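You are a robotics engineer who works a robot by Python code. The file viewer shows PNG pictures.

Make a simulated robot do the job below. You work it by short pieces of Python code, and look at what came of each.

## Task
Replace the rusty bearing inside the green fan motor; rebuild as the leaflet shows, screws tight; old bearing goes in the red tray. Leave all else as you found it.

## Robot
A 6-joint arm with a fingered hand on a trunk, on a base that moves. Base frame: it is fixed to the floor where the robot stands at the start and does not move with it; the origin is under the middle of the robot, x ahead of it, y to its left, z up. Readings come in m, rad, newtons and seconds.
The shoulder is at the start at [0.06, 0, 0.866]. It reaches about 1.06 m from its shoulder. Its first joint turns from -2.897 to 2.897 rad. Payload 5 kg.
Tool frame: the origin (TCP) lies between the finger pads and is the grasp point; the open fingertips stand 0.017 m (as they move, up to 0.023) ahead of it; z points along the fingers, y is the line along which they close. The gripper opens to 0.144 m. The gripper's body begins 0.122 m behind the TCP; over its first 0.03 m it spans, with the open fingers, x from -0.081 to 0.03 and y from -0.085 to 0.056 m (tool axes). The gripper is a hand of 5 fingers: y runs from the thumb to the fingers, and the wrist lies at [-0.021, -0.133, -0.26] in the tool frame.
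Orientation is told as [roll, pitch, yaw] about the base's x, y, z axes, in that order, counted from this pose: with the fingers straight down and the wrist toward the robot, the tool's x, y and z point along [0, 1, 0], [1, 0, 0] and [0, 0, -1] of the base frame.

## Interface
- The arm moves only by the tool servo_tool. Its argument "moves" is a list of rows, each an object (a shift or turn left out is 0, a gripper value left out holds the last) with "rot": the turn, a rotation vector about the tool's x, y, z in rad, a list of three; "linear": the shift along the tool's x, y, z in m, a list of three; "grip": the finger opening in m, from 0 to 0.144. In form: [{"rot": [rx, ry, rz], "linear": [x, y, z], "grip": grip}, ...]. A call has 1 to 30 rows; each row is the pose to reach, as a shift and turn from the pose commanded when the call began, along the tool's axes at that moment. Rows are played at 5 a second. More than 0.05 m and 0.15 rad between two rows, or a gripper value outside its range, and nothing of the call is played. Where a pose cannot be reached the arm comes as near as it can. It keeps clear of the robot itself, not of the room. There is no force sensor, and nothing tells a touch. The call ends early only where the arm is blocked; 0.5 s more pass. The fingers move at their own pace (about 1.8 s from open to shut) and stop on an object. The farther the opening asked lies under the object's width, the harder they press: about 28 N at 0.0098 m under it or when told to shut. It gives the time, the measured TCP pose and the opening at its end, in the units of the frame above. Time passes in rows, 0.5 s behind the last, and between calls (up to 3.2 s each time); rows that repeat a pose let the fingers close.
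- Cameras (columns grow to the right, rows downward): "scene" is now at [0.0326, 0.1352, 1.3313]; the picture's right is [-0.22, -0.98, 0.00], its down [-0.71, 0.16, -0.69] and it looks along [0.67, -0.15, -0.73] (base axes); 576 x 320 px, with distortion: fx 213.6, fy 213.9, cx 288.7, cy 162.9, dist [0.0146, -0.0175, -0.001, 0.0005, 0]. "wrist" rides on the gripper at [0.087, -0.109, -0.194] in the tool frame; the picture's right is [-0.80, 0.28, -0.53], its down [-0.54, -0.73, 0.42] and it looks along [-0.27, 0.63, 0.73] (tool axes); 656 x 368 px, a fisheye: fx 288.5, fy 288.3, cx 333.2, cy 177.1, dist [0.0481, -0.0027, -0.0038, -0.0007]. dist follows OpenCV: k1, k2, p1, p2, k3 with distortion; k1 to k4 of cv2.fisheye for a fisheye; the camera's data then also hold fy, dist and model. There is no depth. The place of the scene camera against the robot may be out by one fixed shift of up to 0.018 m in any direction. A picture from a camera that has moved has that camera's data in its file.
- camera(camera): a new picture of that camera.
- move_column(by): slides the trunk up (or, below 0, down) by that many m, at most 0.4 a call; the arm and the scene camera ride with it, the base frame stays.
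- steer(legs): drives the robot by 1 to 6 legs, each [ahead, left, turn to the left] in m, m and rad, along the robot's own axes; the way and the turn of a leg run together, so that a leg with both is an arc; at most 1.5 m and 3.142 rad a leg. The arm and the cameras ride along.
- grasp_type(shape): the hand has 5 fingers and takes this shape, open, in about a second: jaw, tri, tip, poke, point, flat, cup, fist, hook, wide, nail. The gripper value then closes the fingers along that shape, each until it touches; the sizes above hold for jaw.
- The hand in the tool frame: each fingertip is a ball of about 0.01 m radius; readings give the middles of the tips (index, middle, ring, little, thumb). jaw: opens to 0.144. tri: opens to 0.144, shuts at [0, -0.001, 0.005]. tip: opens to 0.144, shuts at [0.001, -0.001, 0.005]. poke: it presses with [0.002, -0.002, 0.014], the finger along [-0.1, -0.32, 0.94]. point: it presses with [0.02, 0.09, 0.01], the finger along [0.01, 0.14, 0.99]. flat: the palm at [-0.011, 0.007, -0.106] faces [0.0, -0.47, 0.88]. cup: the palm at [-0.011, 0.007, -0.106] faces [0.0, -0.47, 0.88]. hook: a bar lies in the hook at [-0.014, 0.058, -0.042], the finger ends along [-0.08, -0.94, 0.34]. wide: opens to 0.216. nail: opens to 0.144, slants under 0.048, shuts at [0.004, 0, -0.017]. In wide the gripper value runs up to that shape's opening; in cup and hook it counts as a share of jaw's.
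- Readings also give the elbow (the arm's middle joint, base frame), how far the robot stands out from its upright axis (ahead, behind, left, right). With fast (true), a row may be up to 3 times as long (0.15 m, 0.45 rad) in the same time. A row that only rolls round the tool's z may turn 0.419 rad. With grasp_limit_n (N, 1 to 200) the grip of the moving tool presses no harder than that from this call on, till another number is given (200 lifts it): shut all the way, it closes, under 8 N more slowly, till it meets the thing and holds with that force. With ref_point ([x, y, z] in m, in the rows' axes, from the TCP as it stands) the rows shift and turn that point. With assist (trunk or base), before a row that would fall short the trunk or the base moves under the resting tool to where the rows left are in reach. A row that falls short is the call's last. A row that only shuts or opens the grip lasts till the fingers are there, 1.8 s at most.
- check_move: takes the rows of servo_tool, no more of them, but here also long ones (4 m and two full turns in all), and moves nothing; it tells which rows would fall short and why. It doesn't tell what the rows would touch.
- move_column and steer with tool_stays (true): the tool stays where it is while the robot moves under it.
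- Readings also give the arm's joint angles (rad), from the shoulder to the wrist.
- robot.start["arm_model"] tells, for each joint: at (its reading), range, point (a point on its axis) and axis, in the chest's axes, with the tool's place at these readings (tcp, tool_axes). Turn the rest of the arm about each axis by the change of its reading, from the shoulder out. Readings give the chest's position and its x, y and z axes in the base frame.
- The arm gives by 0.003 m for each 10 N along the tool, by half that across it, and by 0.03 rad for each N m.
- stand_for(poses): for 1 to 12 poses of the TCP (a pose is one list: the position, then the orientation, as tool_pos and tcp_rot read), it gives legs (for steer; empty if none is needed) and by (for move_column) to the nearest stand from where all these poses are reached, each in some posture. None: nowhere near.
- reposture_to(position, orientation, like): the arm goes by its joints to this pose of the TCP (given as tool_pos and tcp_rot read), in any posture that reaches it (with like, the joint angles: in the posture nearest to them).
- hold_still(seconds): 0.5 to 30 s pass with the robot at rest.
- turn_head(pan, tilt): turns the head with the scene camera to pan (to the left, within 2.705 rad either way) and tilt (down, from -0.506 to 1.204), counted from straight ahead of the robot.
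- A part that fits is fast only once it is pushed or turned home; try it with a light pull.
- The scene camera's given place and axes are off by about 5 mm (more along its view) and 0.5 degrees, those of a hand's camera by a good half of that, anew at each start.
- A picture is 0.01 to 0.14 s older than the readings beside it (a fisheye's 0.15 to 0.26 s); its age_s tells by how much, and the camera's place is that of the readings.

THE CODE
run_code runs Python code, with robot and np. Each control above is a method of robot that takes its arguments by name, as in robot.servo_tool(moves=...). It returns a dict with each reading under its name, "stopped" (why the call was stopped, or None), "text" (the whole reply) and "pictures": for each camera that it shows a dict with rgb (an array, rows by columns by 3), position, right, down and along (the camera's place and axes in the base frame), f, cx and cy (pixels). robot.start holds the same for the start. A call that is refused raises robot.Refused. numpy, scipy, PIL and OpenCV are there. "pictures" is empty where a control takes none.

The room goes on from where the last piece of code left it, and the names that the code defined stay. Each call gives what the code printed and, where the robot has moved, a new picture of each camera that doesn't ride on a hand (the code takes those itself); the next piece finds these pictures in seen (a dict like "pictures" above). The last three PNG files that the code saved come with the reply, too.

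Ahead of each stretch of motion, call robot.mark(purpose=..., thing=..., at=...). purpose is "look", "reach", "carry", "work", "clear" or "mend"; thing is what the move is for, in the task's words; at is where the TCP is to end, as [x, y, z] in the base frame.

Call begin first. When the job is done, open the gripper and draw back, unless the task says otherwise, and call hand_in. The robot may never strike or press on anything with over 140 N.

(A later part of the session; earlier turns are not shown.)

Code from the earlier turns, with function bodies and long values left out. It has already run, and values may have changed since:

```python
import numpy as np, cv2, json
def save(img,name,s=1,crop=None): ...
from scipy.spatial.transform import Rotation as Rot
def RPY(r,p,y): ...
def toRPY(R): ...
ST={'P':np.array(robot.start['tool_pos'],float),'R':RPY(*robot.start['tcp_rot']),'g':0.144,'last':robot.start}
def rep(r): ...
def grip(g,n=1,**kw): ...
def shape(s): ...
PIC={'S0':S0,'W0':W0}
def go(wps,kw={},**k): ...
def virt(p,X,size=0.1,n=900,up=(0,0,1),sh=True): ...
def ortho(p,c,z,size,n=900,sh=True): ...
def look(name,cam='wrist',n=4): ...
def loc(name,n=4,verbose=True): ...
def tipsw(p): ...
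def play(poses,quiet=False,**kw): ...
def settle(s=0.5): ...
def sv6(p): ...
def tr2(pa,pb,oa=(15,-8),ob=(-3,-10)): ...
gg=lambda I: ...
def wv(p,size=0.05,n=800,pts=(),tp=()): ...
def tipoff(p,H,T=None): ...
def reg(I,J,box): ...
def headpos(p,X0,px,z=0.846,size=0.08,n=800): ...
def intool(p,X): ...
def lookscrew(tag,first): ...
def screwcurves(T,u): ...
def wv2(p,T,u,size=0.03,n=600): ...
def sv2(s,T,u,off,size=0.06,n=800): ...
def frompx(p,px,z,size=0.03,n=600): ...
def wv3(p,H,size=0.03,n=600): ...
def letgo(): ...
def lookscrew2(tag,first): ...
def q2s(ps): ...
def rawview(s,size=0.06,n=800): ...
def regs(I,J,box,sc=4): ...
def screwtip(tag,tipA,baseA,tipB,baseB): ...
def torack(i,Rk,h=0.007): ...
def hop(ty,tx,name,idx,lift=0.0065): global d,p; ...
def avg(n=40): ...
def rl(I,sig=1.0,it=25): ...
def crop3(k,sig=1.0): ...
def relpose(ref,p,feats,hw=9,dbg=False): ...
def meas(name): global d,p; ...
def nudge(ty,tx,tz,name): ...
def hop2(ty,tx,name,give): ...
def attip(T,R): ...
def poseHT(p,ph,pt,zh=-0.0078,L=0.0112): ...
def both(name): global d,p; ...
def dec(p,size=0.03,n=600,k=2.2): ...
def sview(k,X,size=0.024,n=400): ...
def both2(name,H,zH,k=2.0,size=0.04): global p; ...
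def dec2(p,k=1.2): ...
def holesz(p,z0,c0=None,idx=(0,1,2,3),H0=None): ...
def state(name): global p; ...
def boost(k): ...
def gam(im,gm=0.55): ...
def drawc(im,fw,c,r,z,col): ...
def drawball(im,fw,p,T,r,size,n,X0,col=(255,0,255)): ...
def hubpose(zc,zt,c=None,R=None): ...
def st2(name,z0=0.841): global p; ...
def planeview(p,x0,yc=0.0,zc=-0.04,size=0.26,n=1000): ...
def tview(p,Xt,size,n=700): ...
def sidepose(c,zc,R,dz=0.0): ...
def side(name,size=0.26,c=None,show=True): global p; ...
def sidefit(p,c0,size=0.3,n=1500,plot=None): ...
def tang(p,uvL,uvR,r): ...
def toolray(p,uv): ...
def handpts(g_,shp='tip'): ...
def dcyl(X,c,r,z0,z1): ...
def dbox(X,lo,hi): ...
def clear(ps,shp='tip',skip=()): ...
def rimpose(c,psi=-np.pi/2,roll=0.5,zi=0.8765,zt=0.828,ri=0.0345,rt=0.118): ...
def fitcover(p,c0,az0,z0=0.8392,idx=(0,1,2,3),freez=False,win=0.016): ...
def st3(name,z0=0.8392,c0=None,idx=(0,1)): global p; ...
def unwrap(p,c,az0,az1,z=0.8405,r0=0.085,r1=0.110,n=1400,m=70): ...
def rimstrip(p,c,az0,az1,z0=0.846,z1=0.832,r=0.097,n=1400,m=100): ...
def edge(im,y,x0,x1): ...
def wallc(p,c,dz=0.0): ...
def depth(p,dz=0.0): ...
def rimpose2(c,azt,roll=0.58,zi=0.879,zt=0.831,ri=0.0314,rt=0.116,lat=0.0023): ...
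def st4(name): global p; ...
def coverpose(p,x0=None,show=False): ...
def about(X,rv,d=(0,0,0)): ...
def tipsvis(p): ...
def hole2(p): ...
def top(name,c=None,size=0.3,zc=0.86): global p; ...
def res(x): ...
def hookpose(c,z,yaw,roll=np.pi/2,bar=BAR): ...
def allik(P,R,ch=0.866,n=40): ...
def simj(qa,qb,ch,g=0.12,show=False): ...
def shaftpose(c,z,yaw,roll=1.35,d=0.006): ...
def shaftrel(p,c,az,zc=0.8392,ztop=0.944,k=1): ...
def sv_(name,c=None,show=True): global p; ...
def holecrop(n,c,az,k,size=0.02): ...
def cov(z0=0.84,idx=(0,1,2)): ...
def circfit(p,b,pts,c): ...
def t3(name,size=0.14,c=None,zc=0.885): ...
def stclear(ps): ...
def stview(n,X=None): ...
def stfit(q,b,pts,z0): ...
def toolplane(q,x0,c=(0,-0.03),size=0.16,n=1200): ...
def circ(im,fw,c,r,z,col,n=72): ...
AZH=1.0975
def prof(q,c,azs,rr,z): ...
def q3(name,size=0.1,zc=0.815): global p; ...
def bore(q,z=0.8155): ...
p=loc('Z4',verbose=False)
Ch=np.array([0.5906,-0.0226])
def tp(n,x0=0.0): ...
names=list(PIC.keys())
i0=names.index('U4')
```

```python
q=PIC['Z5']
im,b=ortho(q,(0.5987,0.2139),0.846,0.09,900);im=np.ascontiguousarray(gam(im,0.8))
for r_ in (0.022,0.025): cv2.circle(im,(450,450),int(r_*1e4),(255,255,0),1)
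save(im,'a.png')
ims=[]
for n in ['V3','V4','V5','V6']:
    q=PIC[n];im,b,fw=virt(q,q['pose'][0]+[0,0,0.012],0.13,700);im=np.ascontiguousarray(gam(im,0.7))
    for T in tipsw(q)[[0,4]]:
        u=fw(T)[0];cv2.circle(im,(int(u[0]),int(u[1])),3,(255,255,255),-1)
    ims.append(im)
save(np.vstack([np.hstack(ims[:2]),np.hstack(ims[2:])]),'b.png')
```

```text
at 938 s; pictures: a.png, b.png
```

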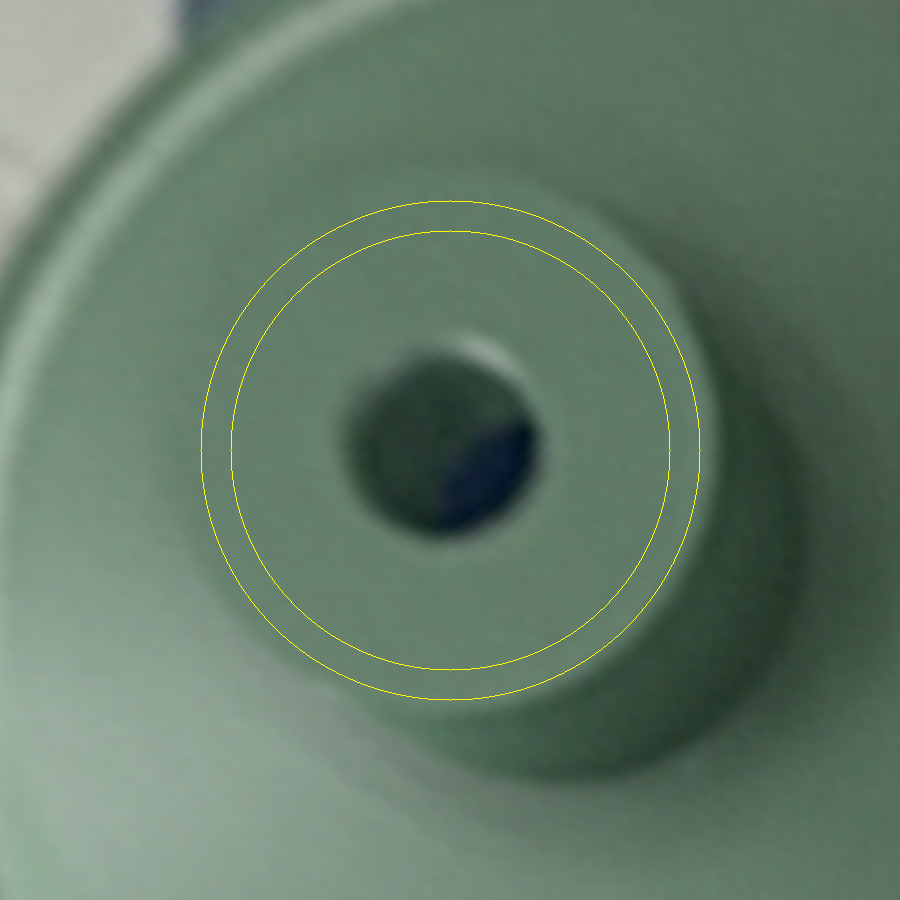

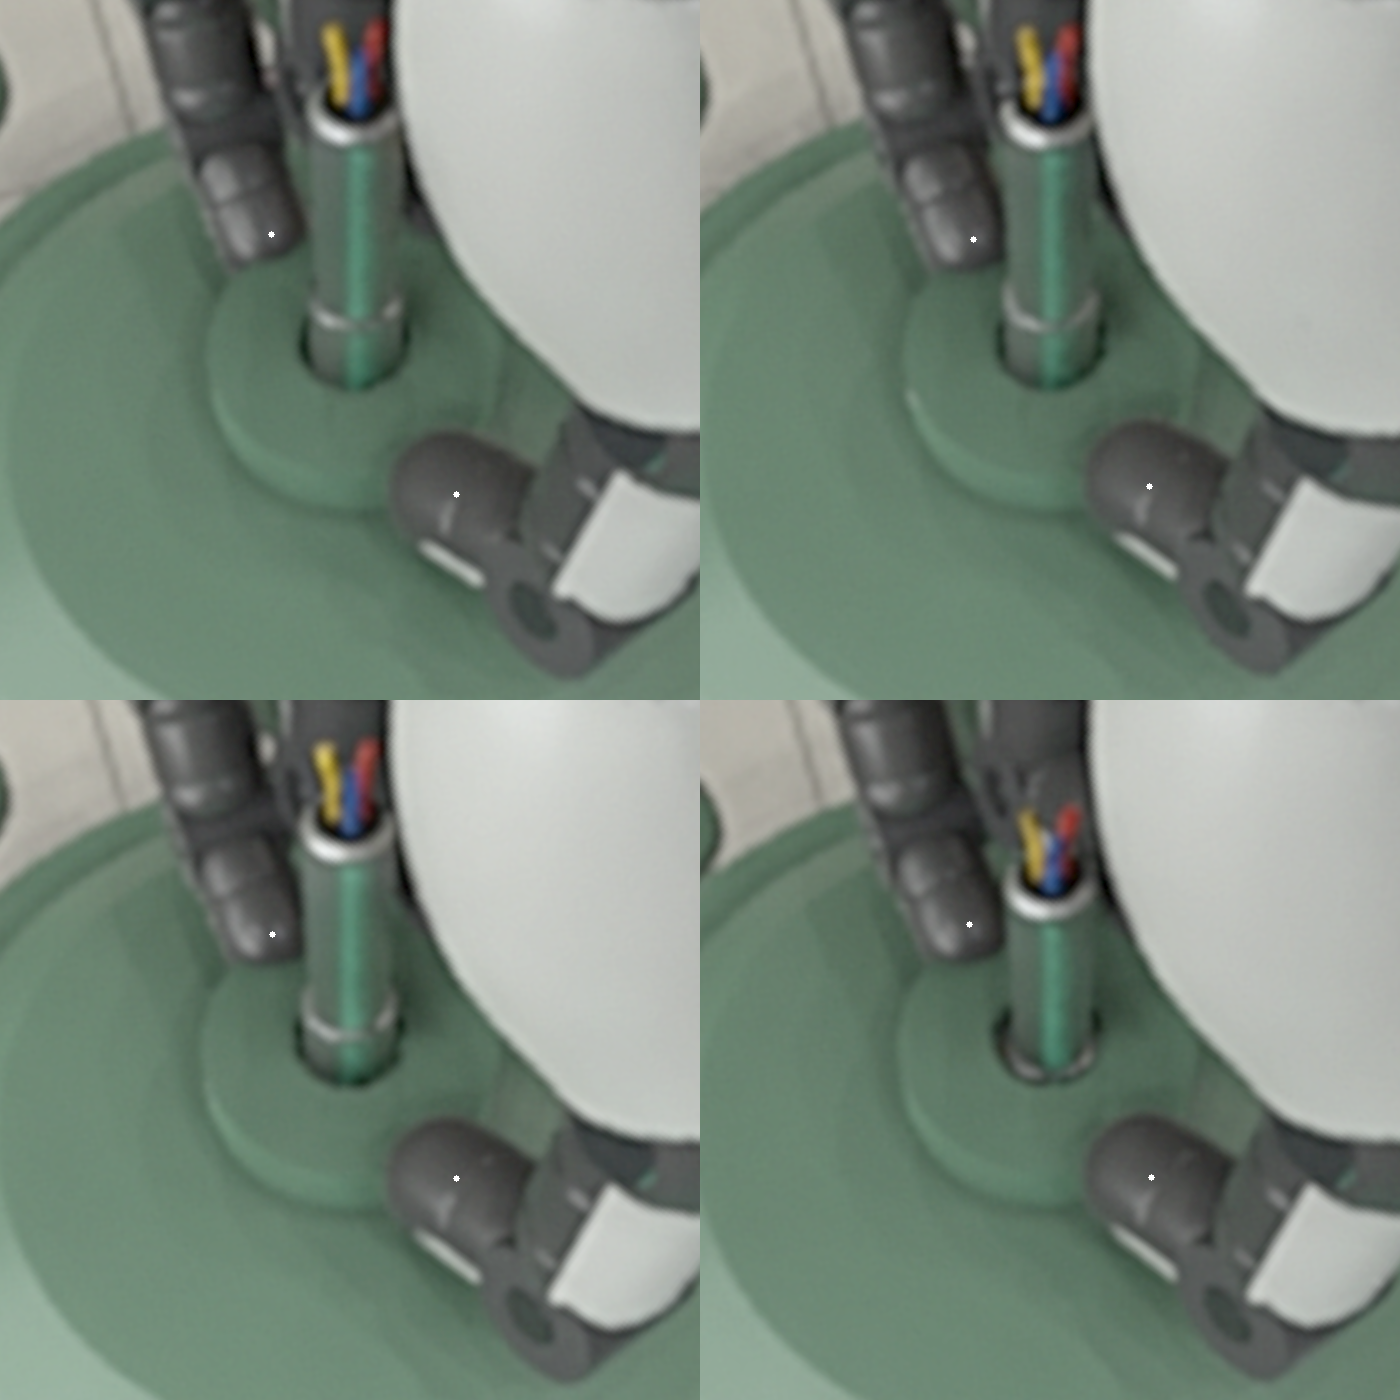

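```python
ims=[]
for n in ['Y2','Y3','Y6','Y9','Z5','Z6']:
    q=PIC[n];c=fitcover(q,Ch if n not in('Y2','Y3') else np.array([0.5903,-0.0208]),AZH,0.8352,[0,1],False,0.008)[0]
    im,b,fw=virt(q,(c[0],c[1],0.812),0.06,520);im=np.ascontiguousarray(gam(im,0.6))
    circ(im,fw,c,0.02,0.8155,(255,255,0),36);circ(im,fw,c,0.0263,0.808,(255,0,0),36)
    cv2.putText(im,n,(5,20),0,0.7,(255,255,255),2);ims.append(im)
save(np.vstack([np.hstack(ims[:3]),np.hstack(ims[3:])]),'a.png')
```

```text
at 938 s; pictures: a.png
```

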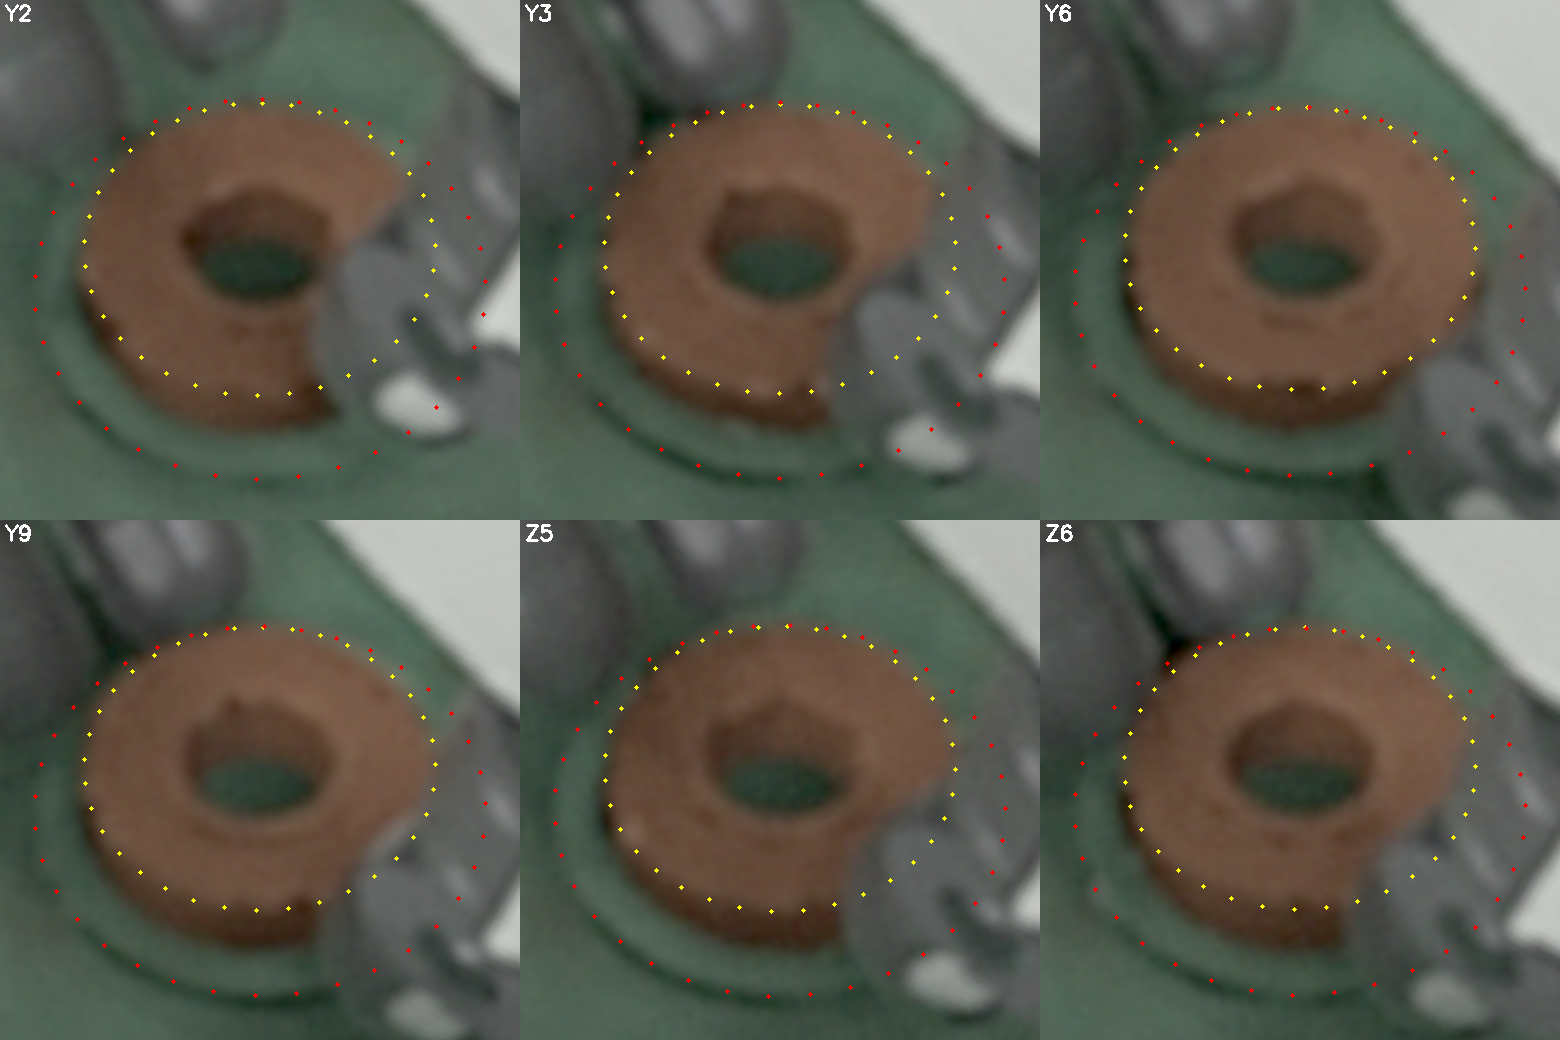

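```python
Ch=np.array([0.5904,-0.0225]);Cc_=Ch.copy();AZH=1.094
Rb=RPY(0,0,0)
robot.mark(purpose='mend',thing='rusty bearing',at=[0.5904,-0.0225,0.878])
r=go([((0.5904,-0.0225,0.878),Rb,0.03,0.025)])
P_=ST['P'].copy()
r=robot.move_column(by=-0.19,tool_stays=True);ST['last']=r;rep(r);print(r['joint angles'],r['chest position'],r['text'][:300])
r=shape('nail');ST['last']=r;ST['g']=0.144
settle();a=q3('Z8',0.2,0.83);save(a,'a.png')
```

```text
t 940.2 pos [0.5903, -0.0227, 0.878] rot [0.003, -0.004, 0.001] w 0.03 | err mm [-0.1 -0.2  0. ] mrad [ 3. -4.  1.] stopped None
t 943.5 pos [0.589, -0.0219, 0.8779] rot [0.003, -0.004, 0.001] w 0.03 | err mm [-1.4  0.6 -0.1] mrad [ 3. -4.  1.] stopped None
[0.113, -0.127, 0.0, 1.995, -0.07, 0.733, -0.375] [0.0018, 0.0006, 0.866] t: 943.5
tool_pos: [0.589, -0.0219, 0.8779]
tcp_rot: [0.003, -0.004, 0.001]
gripper_width: 0.03
shape: tri
fingertips: [[0.012, 0.0246, 0.0058], [-0.0116, 0.0257, 0.0053], [-0.0357, -0.0096, -0.0779], [-0.052, -0.0102, -0.0876], [0.0, -0.0257, 0.0036]]
joint angles: [0.113, -0.127, 0.0, 1.995, -0.07
t 944.4 pos [0.589, -0.022, 0.8775] rot [0.003, -0.004, 0.001] w 0.1432 | err mm [-1.4  0.5 -0.5] mrad [ 3. -4.  1.] stopped None
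[[0.0009, 0.0791, 0.0051], [-0.0124, -0.006, -0.064], [-0.0357, -0.0096, -0.0779], [-0.052, -0.0102, -0.0876], [0.0, -0.0828, 0.0026]]
Z8 t 944.9 give [ 0.4 -0.1 -0.3] r [81.7 14.5 82.4] z [873.9 944.5 874.8] w 0.1326
at 946 s; pictures: scene, a.png
```

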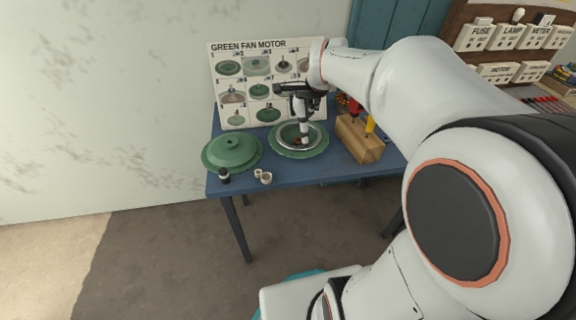

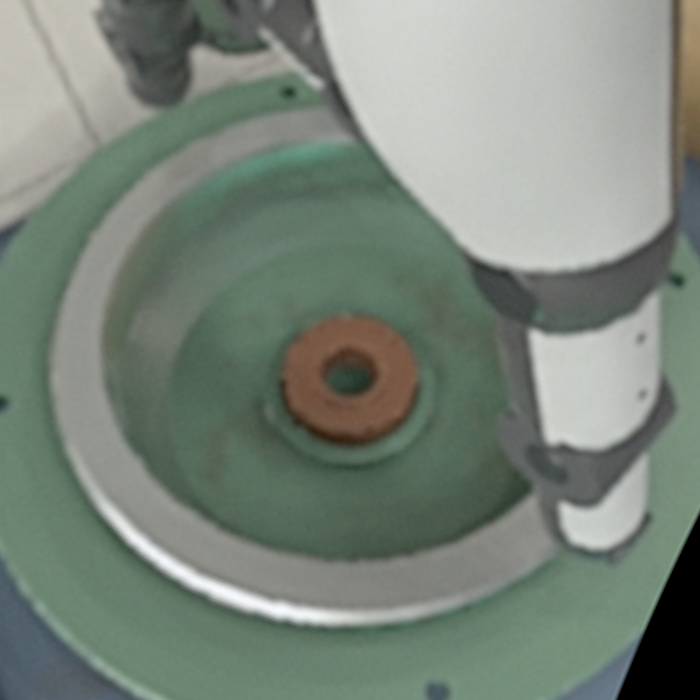

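```python
robot.mark(purpose='reach',thing='rusty bearing',at=[0.5904,-0.0255,0.805])
r=play([(ST['P'],Rb,0.10),(ST['P'],Rb,0.07),(ST['P']+[0,-0.001,-0.002],Rb,0.05),(ST['P']+[0,-0.002,-0.006],Rb,0.036),(ST['P']+[0,-0.003,-0.012],Rb,0.036),(ST['P']+[0,-0.003,-0.02],Rb,0.036),(ST['P']+[0,-0.003,-0.028],Rb,0.036),(ST['P']+[0,-0.003,-0.036],Rb,0.036),(ST['P']+[0,-0.003,-0.040],Rb,0.036)])
settle();a=q3('Z9',0.2,0.84);save(a,'a.png');print(np.round(p['tips']*1000,1).tolist(),fitcover(p,Ch,AZH,0.8352,[0,1],False,0.006))
save(tp('Z9'),'b.png')
s=look('Z9s','scene');im2,b,fw=virt(s,(Ch[0],Ch[1],0.86),0.3,900);save(im2,'c.png')
```

```text
t 949.9 pos [0.5893, -0.0245, 0.8371] rot [0.003, -0.004, 0.001] w 0.0356 | err mm [-1.1  1.  -0.9] mrad [ 3. -4.  1.] stopped None
Z9 t 950.4 give [-0.1  0.2 -0.3] r [28.2 17.1 29. ] z [854.2 904.6 856.1] w 0.0356
[[3.0, 28.4, -16.4], [-13.2, -5.3, -66.9], [-35.7, -9.6, -77.9], [-50.9, -11.4, -88.1], [2.5, -28.8, -18.4]] (array([ 0.5907, -0.0225,  1.0968,  0.8352]), array([-0.1,  0.2,  0. , -0.2,  0. ]))
at 950 s; pictures: scene, a.png, b.png, c.png
```

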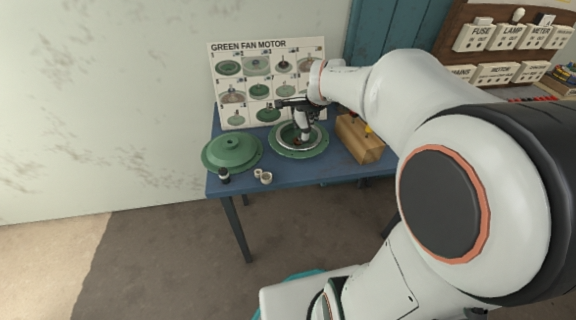

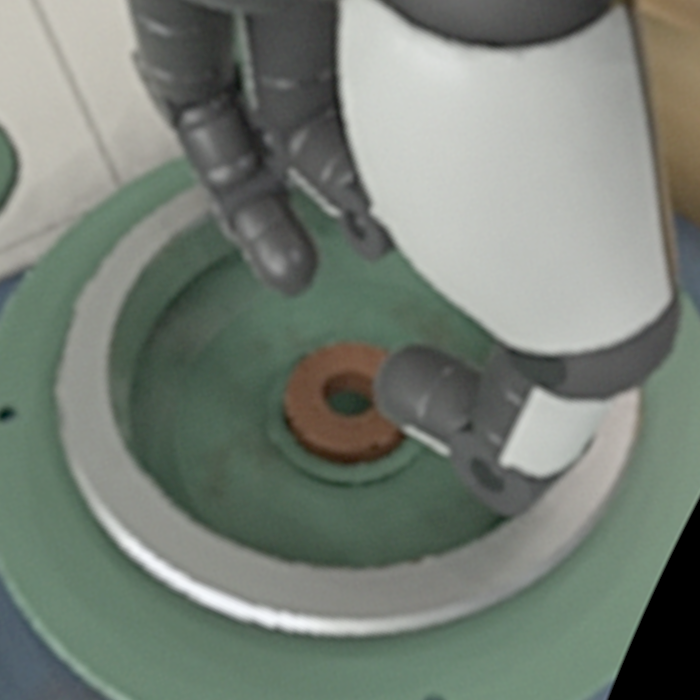

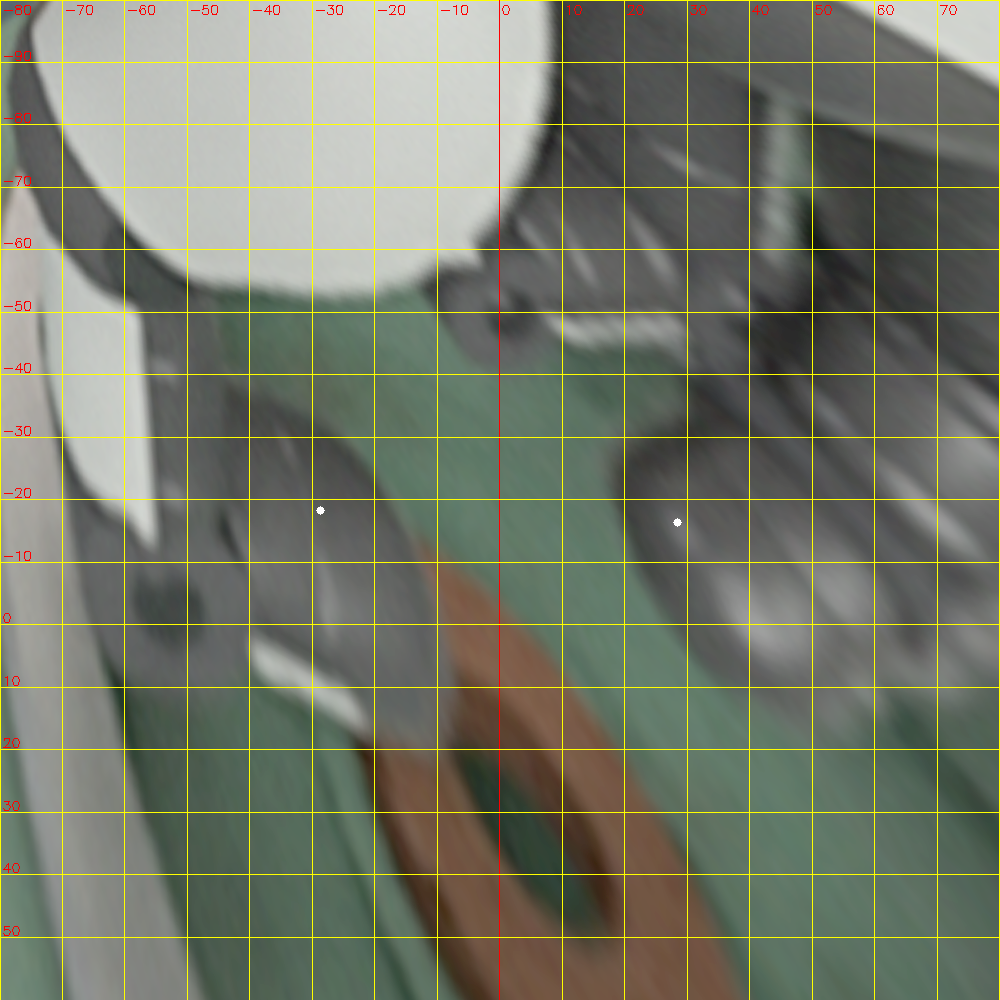

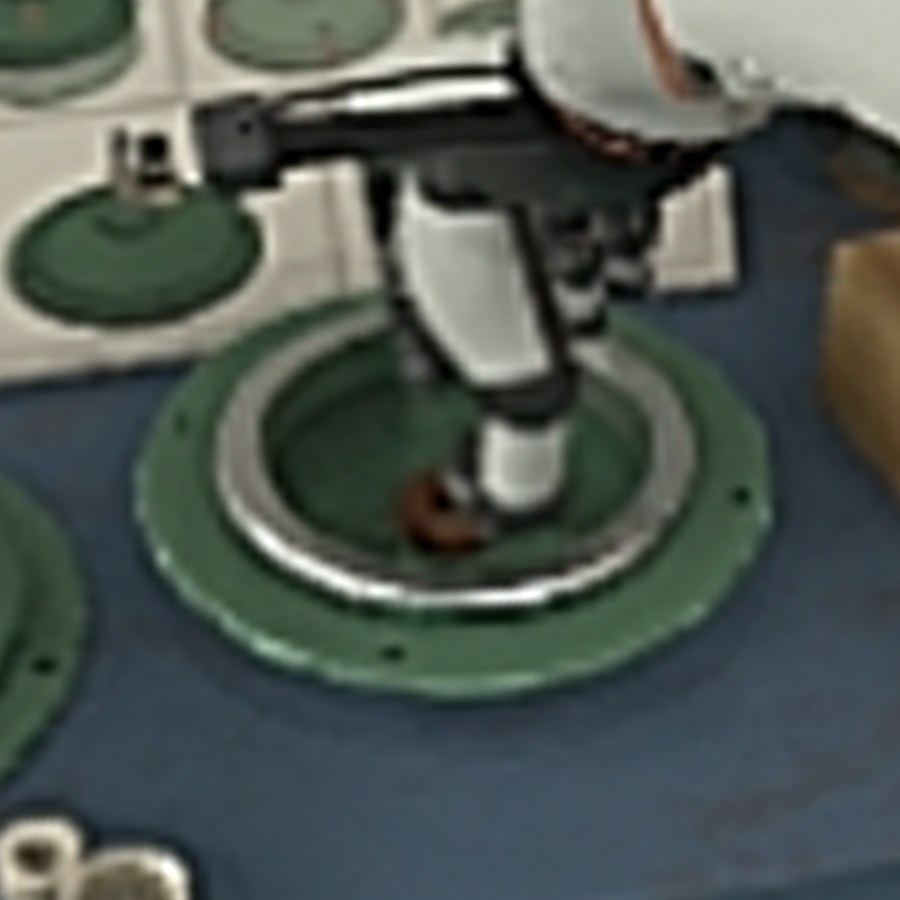

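```python
Ch=np.array([0.5907,-0.0225]);Cc_=Ch.copy();AZH=1.0968
print(ST['P'],ST['g'])
Pn=np.array([0.5922,-0.0255,0.8095])
r=go([((0.5922,-0.0255,0.832),Rb,0.022,0.003),(Pn,Rb,0.022,0.007)],blend=0.002)
settle();a=q3('N1',0.18,0.83);save(a,'a.png');print(np.round(p['tips'][[0,4]]*1000,1).tolist(),fitcover(p,Ch,AZH,0.8352,[0,1],False,0.006))
```

```text
[ 0.5904 -0.0255  0.838 ] 0.036
t 952.4 pos [0.5917, -0.0262, 0.8102] rot [0.003, -0.005, 0.001] w 0.0221 | err mm [-0.5 -0.7  0.7] mrad [ 3. -5.  1.] stopped None
N1 t 952.9 give [-0.1 -1.1 -0. ] r [22.3 18.  22.5] z [825.9 877.  827.1] w 0.0224
[[4.1, 20.9, -16.3], [3.7, -23.8, -17.7]] (array([ 0.5912, -0.0223,  1.0948,  0.8352]), array([ 0.2, -0.5, -0. ,  0.3, -0. ]))
at 953 s; pictures: scene, a.png
```

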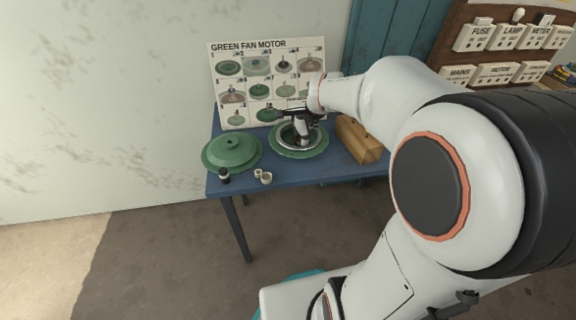

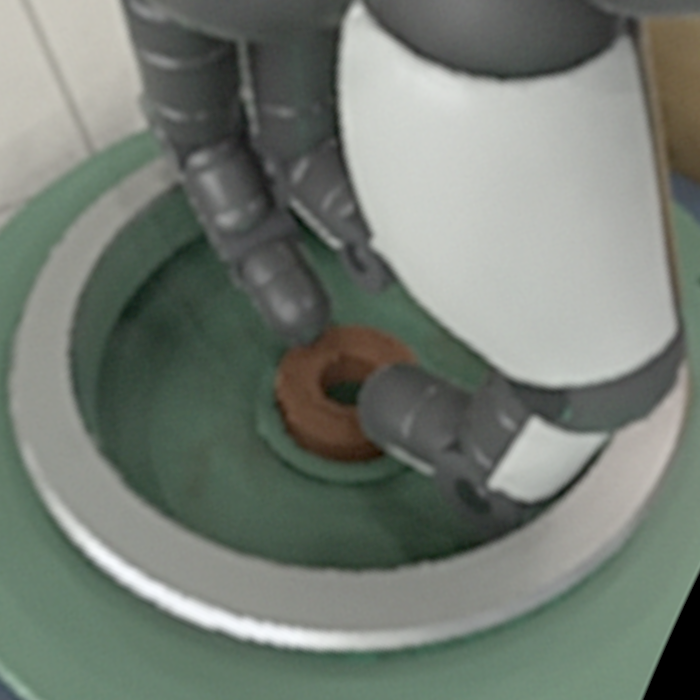

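```python
Pn=np.array([0.5922,-0.0252,0.8090])
r=play([(Pn,Rb,0.028),(Pn,Rb,0.034),(Pn,Rb,0.034)])
settle();c=None
def nq(name,size=0.16):
    global Ch,Cc_,p
    p=loc(name,n=3,verbose=False);x,res=fitcover(p,Ch,AZH,0.8352,[0,1],False,0.008);Ch=x[:2].copy();Cc_=Ch.copy()
    T=tipsw(p)[[0,4]]
    print(name,'t',ST['last']['t'],'give',np.round((p['pose'][0]-ST['P'])*1000,1),'rot',np.round(Rot.from_matrix(p['pose'][1]@ST['R'].T).as_rotvec()*1000,1),'housing',np.round(x[:3],4),'tips rel',np.round((T-np.r_[Ch,0.8155])*1000,1).tolist(),'tool',np.round(p['tips'][[0,4]]*1000,1).tolist(),'w',ST['last']['gripper_width'])
    im,b,fw=virt(p,(Ch[0],Ch[1],0.825),size,900);return np.ascontiguousarray(gam(im,0.65))
save(nq('N2'),'a.png')
```

```text
t 954.8 pos [0.5922, -0.026, 0.8116] rot [-0.002, -0.019, 0.0] w 0.0371 | err mm [ 0.  -0.8  2.6] mrad [ -2. -19.  -0.] stopped None
N2 t 955.3 give [ 0.7 -0.9  2.2] rot [ -1.5 -10.2  -0.4] housing [ 0.5906 -0.0226  1.0979] tips rel [[24.7, -0.2, 13.9], [-21.5, -0.5, 14.2]] tool [[3.3, 22.6, -18.0], [3.0, -23.6, -18.8]] w 0.029
at 955 s; pictures: scene, a.png
```

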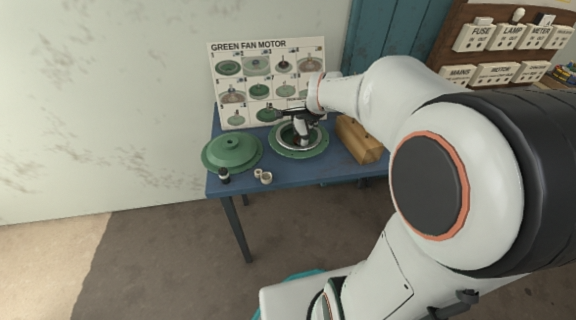

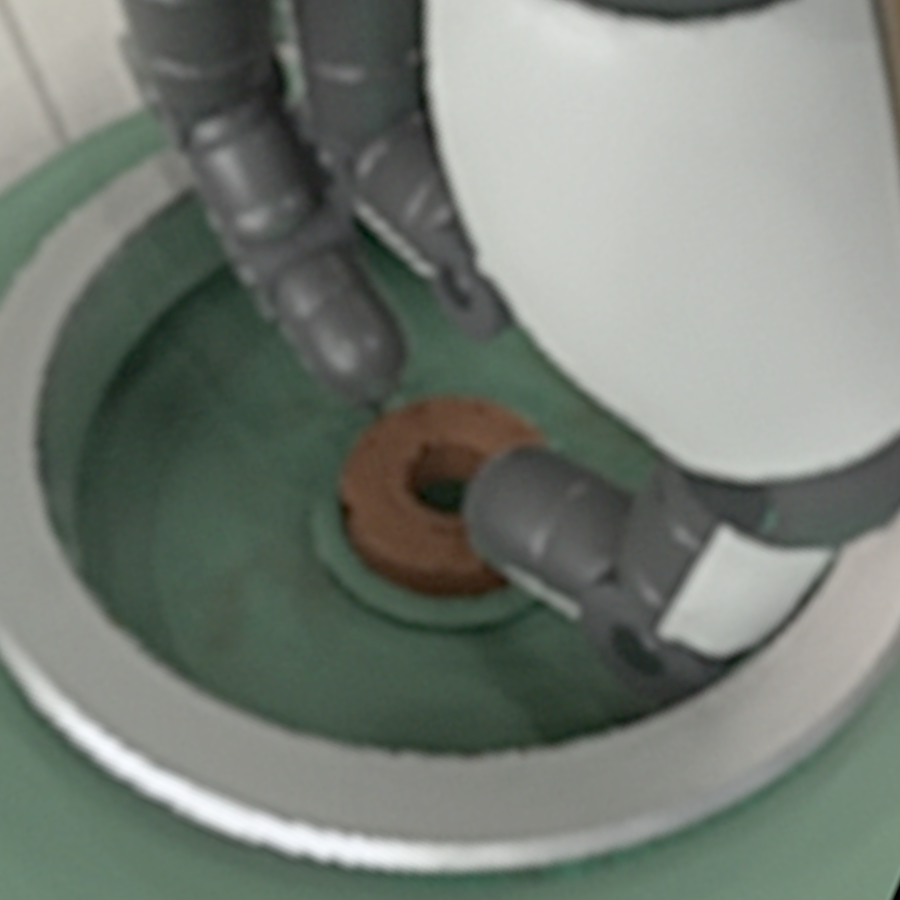

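```python
robot.mark(purpose='mend',thing='rusty bearing',at=[0.5906,-0.0226,0.872])
r=play([(ST['P']+[0,0,0.001],Rb,0.021)])
r=go([((0.5922,-0.0252,0.835),Rb,0.021,0.012),((0.5906,-0.0226,0.872),Rb,0.03,0.025)],blend=0.005)
r=shape('tip');ST['last']=r;ST['g']=0.144
Rb=RPY(0,-0.02,0)
P0_=np.array([0.5908,-0.0228,0.872])
r=play([(P0_,Rb,0.10),(P0_,Rb,0.06),(P0_-[0,0,0.002],Rb,0.039),(P0_-[0,0,0.010],Rb,0.039),(P0_-[0,0,0.02],Rb,0.039),(P0_-[0,0,0.03],Rb,0.039),(P0_-[0,0,0.038],Rb,0.039),(P0_-[0,0,0.042],Rb,0.039)])
settle();save(nq('N3'),'a.png')
```

```text
t 956.0 pos [0.5912, -0.0249, 0.8098] rot [-0.002, 0.005, 0.0] w 0.0174 | err mm [-1.   0.3 -0.2] mrad [-2.  5.  0.] stopped None
t 957.5 pos [0.5883, -0.0234, 0.8718] rot [-0.002, 0.004, 0.0] w 0.028 | err mm [-2.3 -0.8 -0.2] mrad [-2.  4.  0.] stopped None
t 958.4 pos [0.5883, -0.0234, 0.8716] rot [-0.002, 0.005, 0.0] w 0.1308 | err mm [-2.3 -0.8 -0.4] mrad [-2.  5.  0.] stopped None
[[0.0002, 0.0813, 0.0041], [-0.0109, -0.0059, -0.0668], [-0.0359, -0.0105, -0.0783], [-0.0523, -0.0123, -0.0883], [0.0014, -0.0805, 0.0039]]
t 961.9 pos [0.5904, -0.0237, 0.8294] rot [0.003, -0.018, 0.003] w 0.0378 | err mm [-0.4 -0.9 -0.6] mrad [3. 2. 3.] stopped None
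N3 t 962.4 give [-0.  -0.7 -1. ] rot [1.1 0.9 1.5] housing [ 0.5907 -0.0228  1.0971] tips rel [[30.1, -1.0, 8.3], [-31.8, -0.3, 8.4]] tool [[-0.3, 29.9, 5.8], [0.4, -32.0, 4.5]] w 0.0378
at 962 s; pictures: scene, a.png
```

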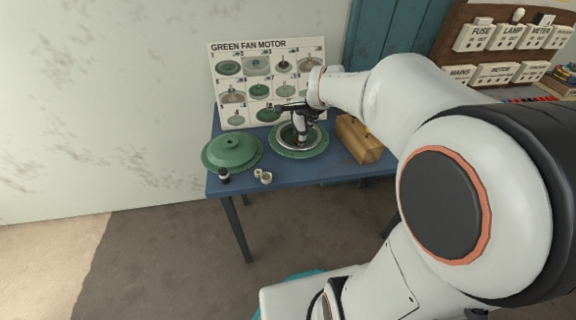

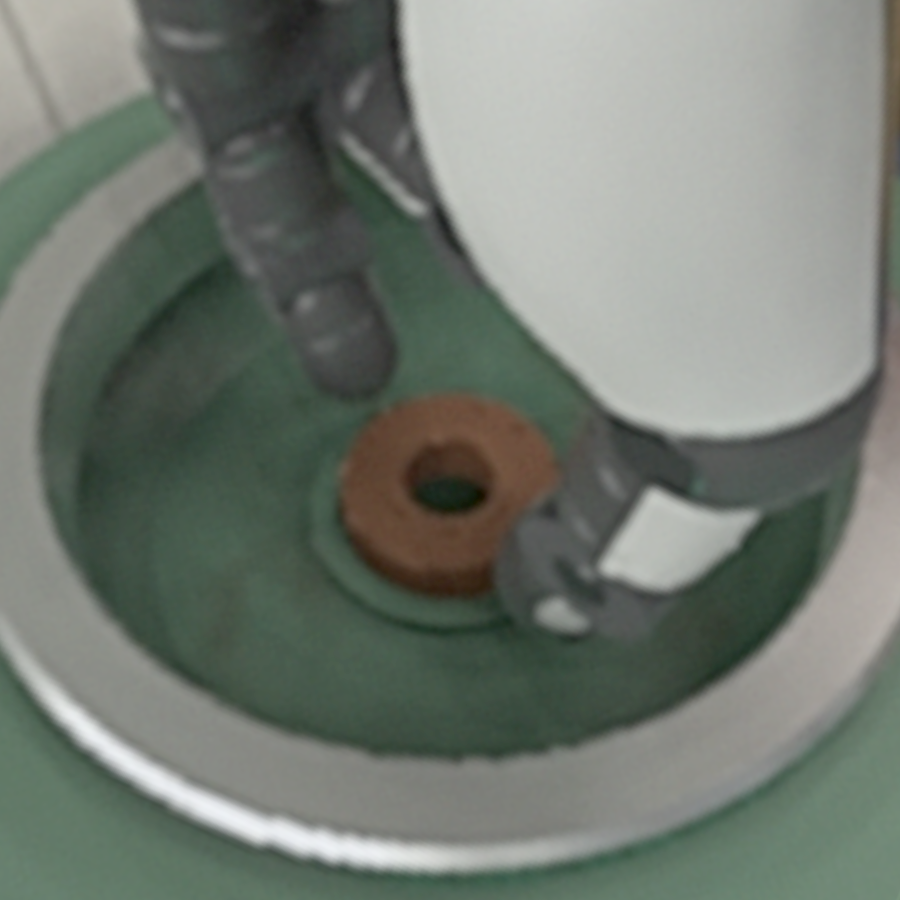

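```python
Pb=np.array([0.5914,-0.0222,0.8190])
robot.mark(purpose='reach',thing='rusty bearing',at=Pb.tolist())
r=go([(Pb,Rb,None,0.005)])
settle();save(nq('N4',0.12),'a.png')
```

```text
t 963.4 pos [0.5906, -0.0227, 0.8218] rot [0.003, -0.018, 0.003] w 0.0383 | err mm [-0.8 -0.5  2.8] mrad [3. 2. 3.] stopped None
N4 t 963.9 give [-0.  -0.   2.6] rot [0.8 2.7 1.3] housing [ 0.5906 -0.0225  1.097 ] tips rel [[30.8, 0.0, 0.8], [-31.1, 0.7, 1.0]] tool [[-0.3, 29.9, 5.8], [0.4, -32.0, 4.5]] w 0.0383
at 964 s; pictures: scene, a.png
```

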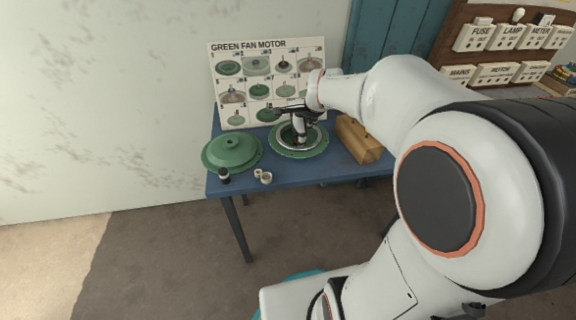

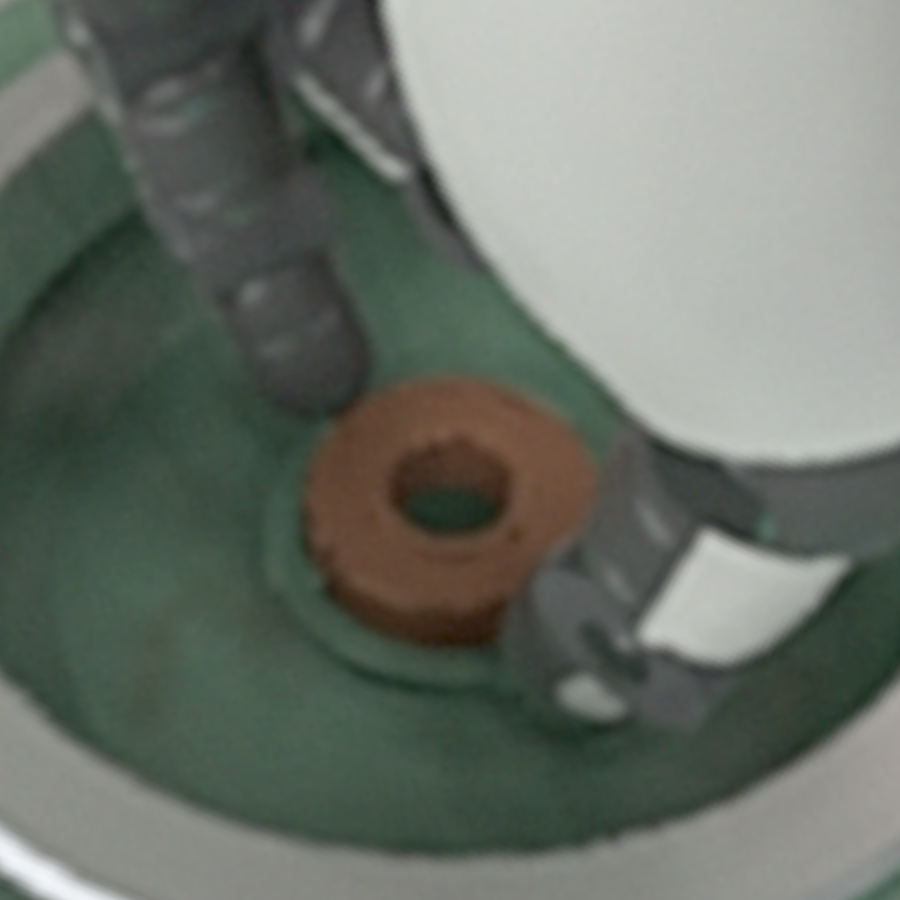

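```python
Pb=np.array([0.5915,-0.0224,0.8205])
robot.mark(purpose='work',thing='rusty bearing',at=(Pb+[0,0,0.015]).tolist())
r=play([(Pb,Rb,0.0)]*3,grasp_limit_n=200)
ims=[nq('N5',0.1)]
for i,dz in enumerate((0.004,0.0065,0.009,0.012,0.016)):
    r=play([(Pb+[0,0,dz],Rb,None)]);ims.append(nq('N6_%d'%i,0.1))
    if p['tips'][0,1]-p['tips'][4,1]<0.046: break
ims=[cv2.resize(i,(520,520)) for i in ims]
while len(ims)<6: ims.append(ims[-1]*0)
save(np.vstack([np.hstack(ims[:3]),np.hstack(ims[3:])]),'a.png')
```

```text
t 965.0 pos [0.5913, -0.0216, 0.8268] rot [0.001, -0.027, -0.001] w 0.0299 | err mm [-0.2  0.8  6.3] mrad [ 1. -7. -1.] stopped None
N5 t 965.0 give [-0.3 -0.4  1.4] rot [ 0.7 -2.3  0.6] housing [ 0.5908 -0.0224  1.0968] tips rel [[18.0, 0.5, 3.8], [-20.8, 0.4, 4.7]] tool [[0.8, 17.5, 3.0], [0.7, -21.3, 1.2]] w 0.0299
t 965.6 pos [0.5928, -0.0231, 0.8279] rot [0.001, -0.021, 0.001] w 0.0252 | err mm [ 1.3 -0.7  3.4] mrad [ 1. -1.  1.] stopped None
N6_0 t 965.6 give [ 0.6 -0.7  3. ] rot [ 0.5 -0.9 -0.2] housing [ 0.5904 -0.0224  1.0949] tips rel [[19.3, 0.7, 8.7], [-16.2, -0.2, 9.9]] tool [[1.3, 17.6, 3.7], [0.4, -17.9, 1.7]] w 0.0252
at 966 s; pictures: scene, a.png
```

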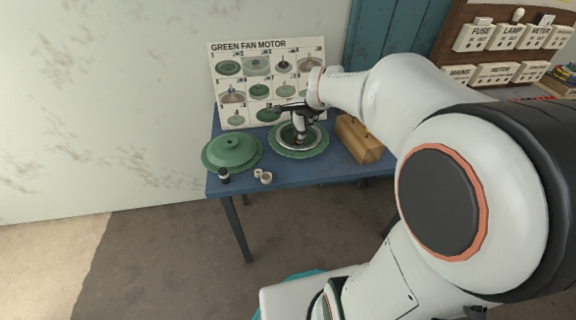

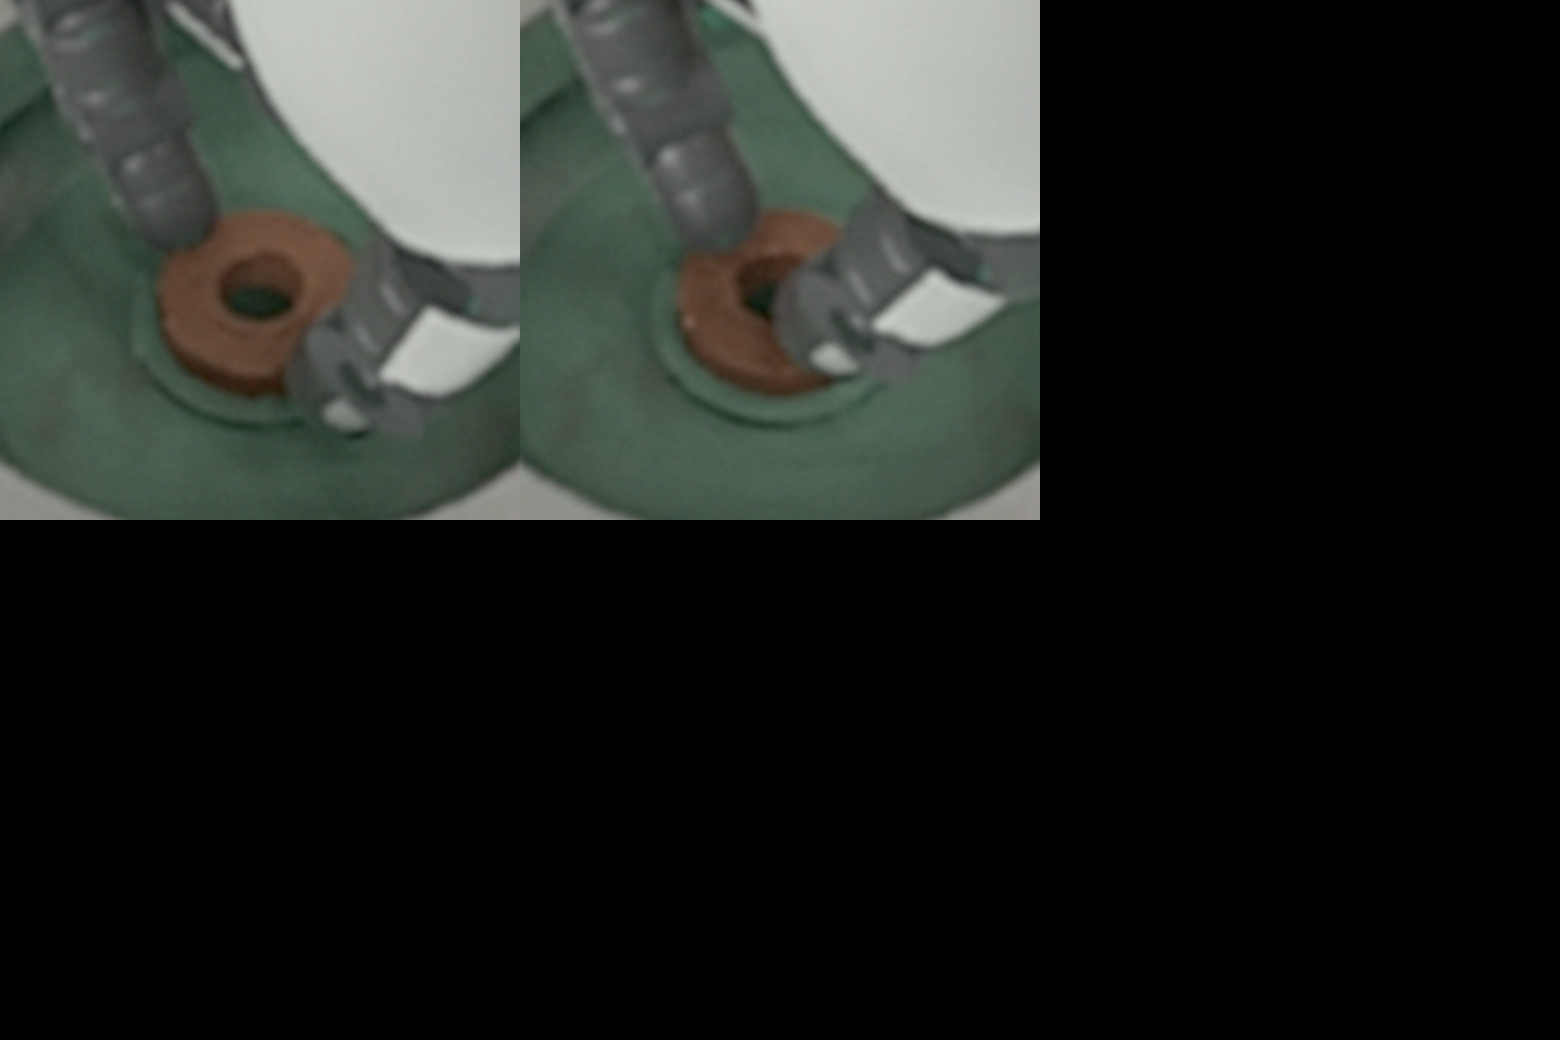

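```python
robot.mark(purpose='mend',thing='rusty bearing',at=[0.5915,-0.0224,0.832])
r=play([(np.array([0.5915,-0.0224,0.830]),Rb,0.03),(np.array([0.5915,-0.0224,0.831]),Rb,0.038)])
def fing(n,T,size=0.07):
    q=PIC[n];X=q['pose'][0]+q['pose'][1]@np.array(T);im,b,fw=virt(q,X,size,390,up=q['pose'][1]@np.array([0,0,-1.]));im=np.ascontiguousarray(gam(im,0.55))
    for t in tipsw(q)[[0,1,4]]:
        u=fw(t)[0];cv2.circle(im,(int(u[0]),int(u[1])),3,(255,255,0),-1)
    cv2.putText(im,n,(5,20),0,0.7,(255,0,0),2);return im
L=['Z5','Y7','Z0','Z1','Z2','N4','N5','X5']
A=[fing(n,(0.005,0.035,-0.008)) for n in L];B=[fing(n,(0.0,-0.035,-0.008)) for n in L]
save(np.vstack([np.hstack(A[:4]),np.hstack(A[4:])]),'a.png');save(np.vstack([np.hstack(B[:4]),np.hstack(B[4:])]),'b.png')
```

```text
t 966.5 pos [0.5912, -0.0229, 0.8317] rot [0.001, -0.019, 0.001] w 0.0355 | err mm [-0.3 -0.5  0.7] mrad [1. 1. 1.] stopped None
at 966 s; pictures: scene, a.png, b.png
```

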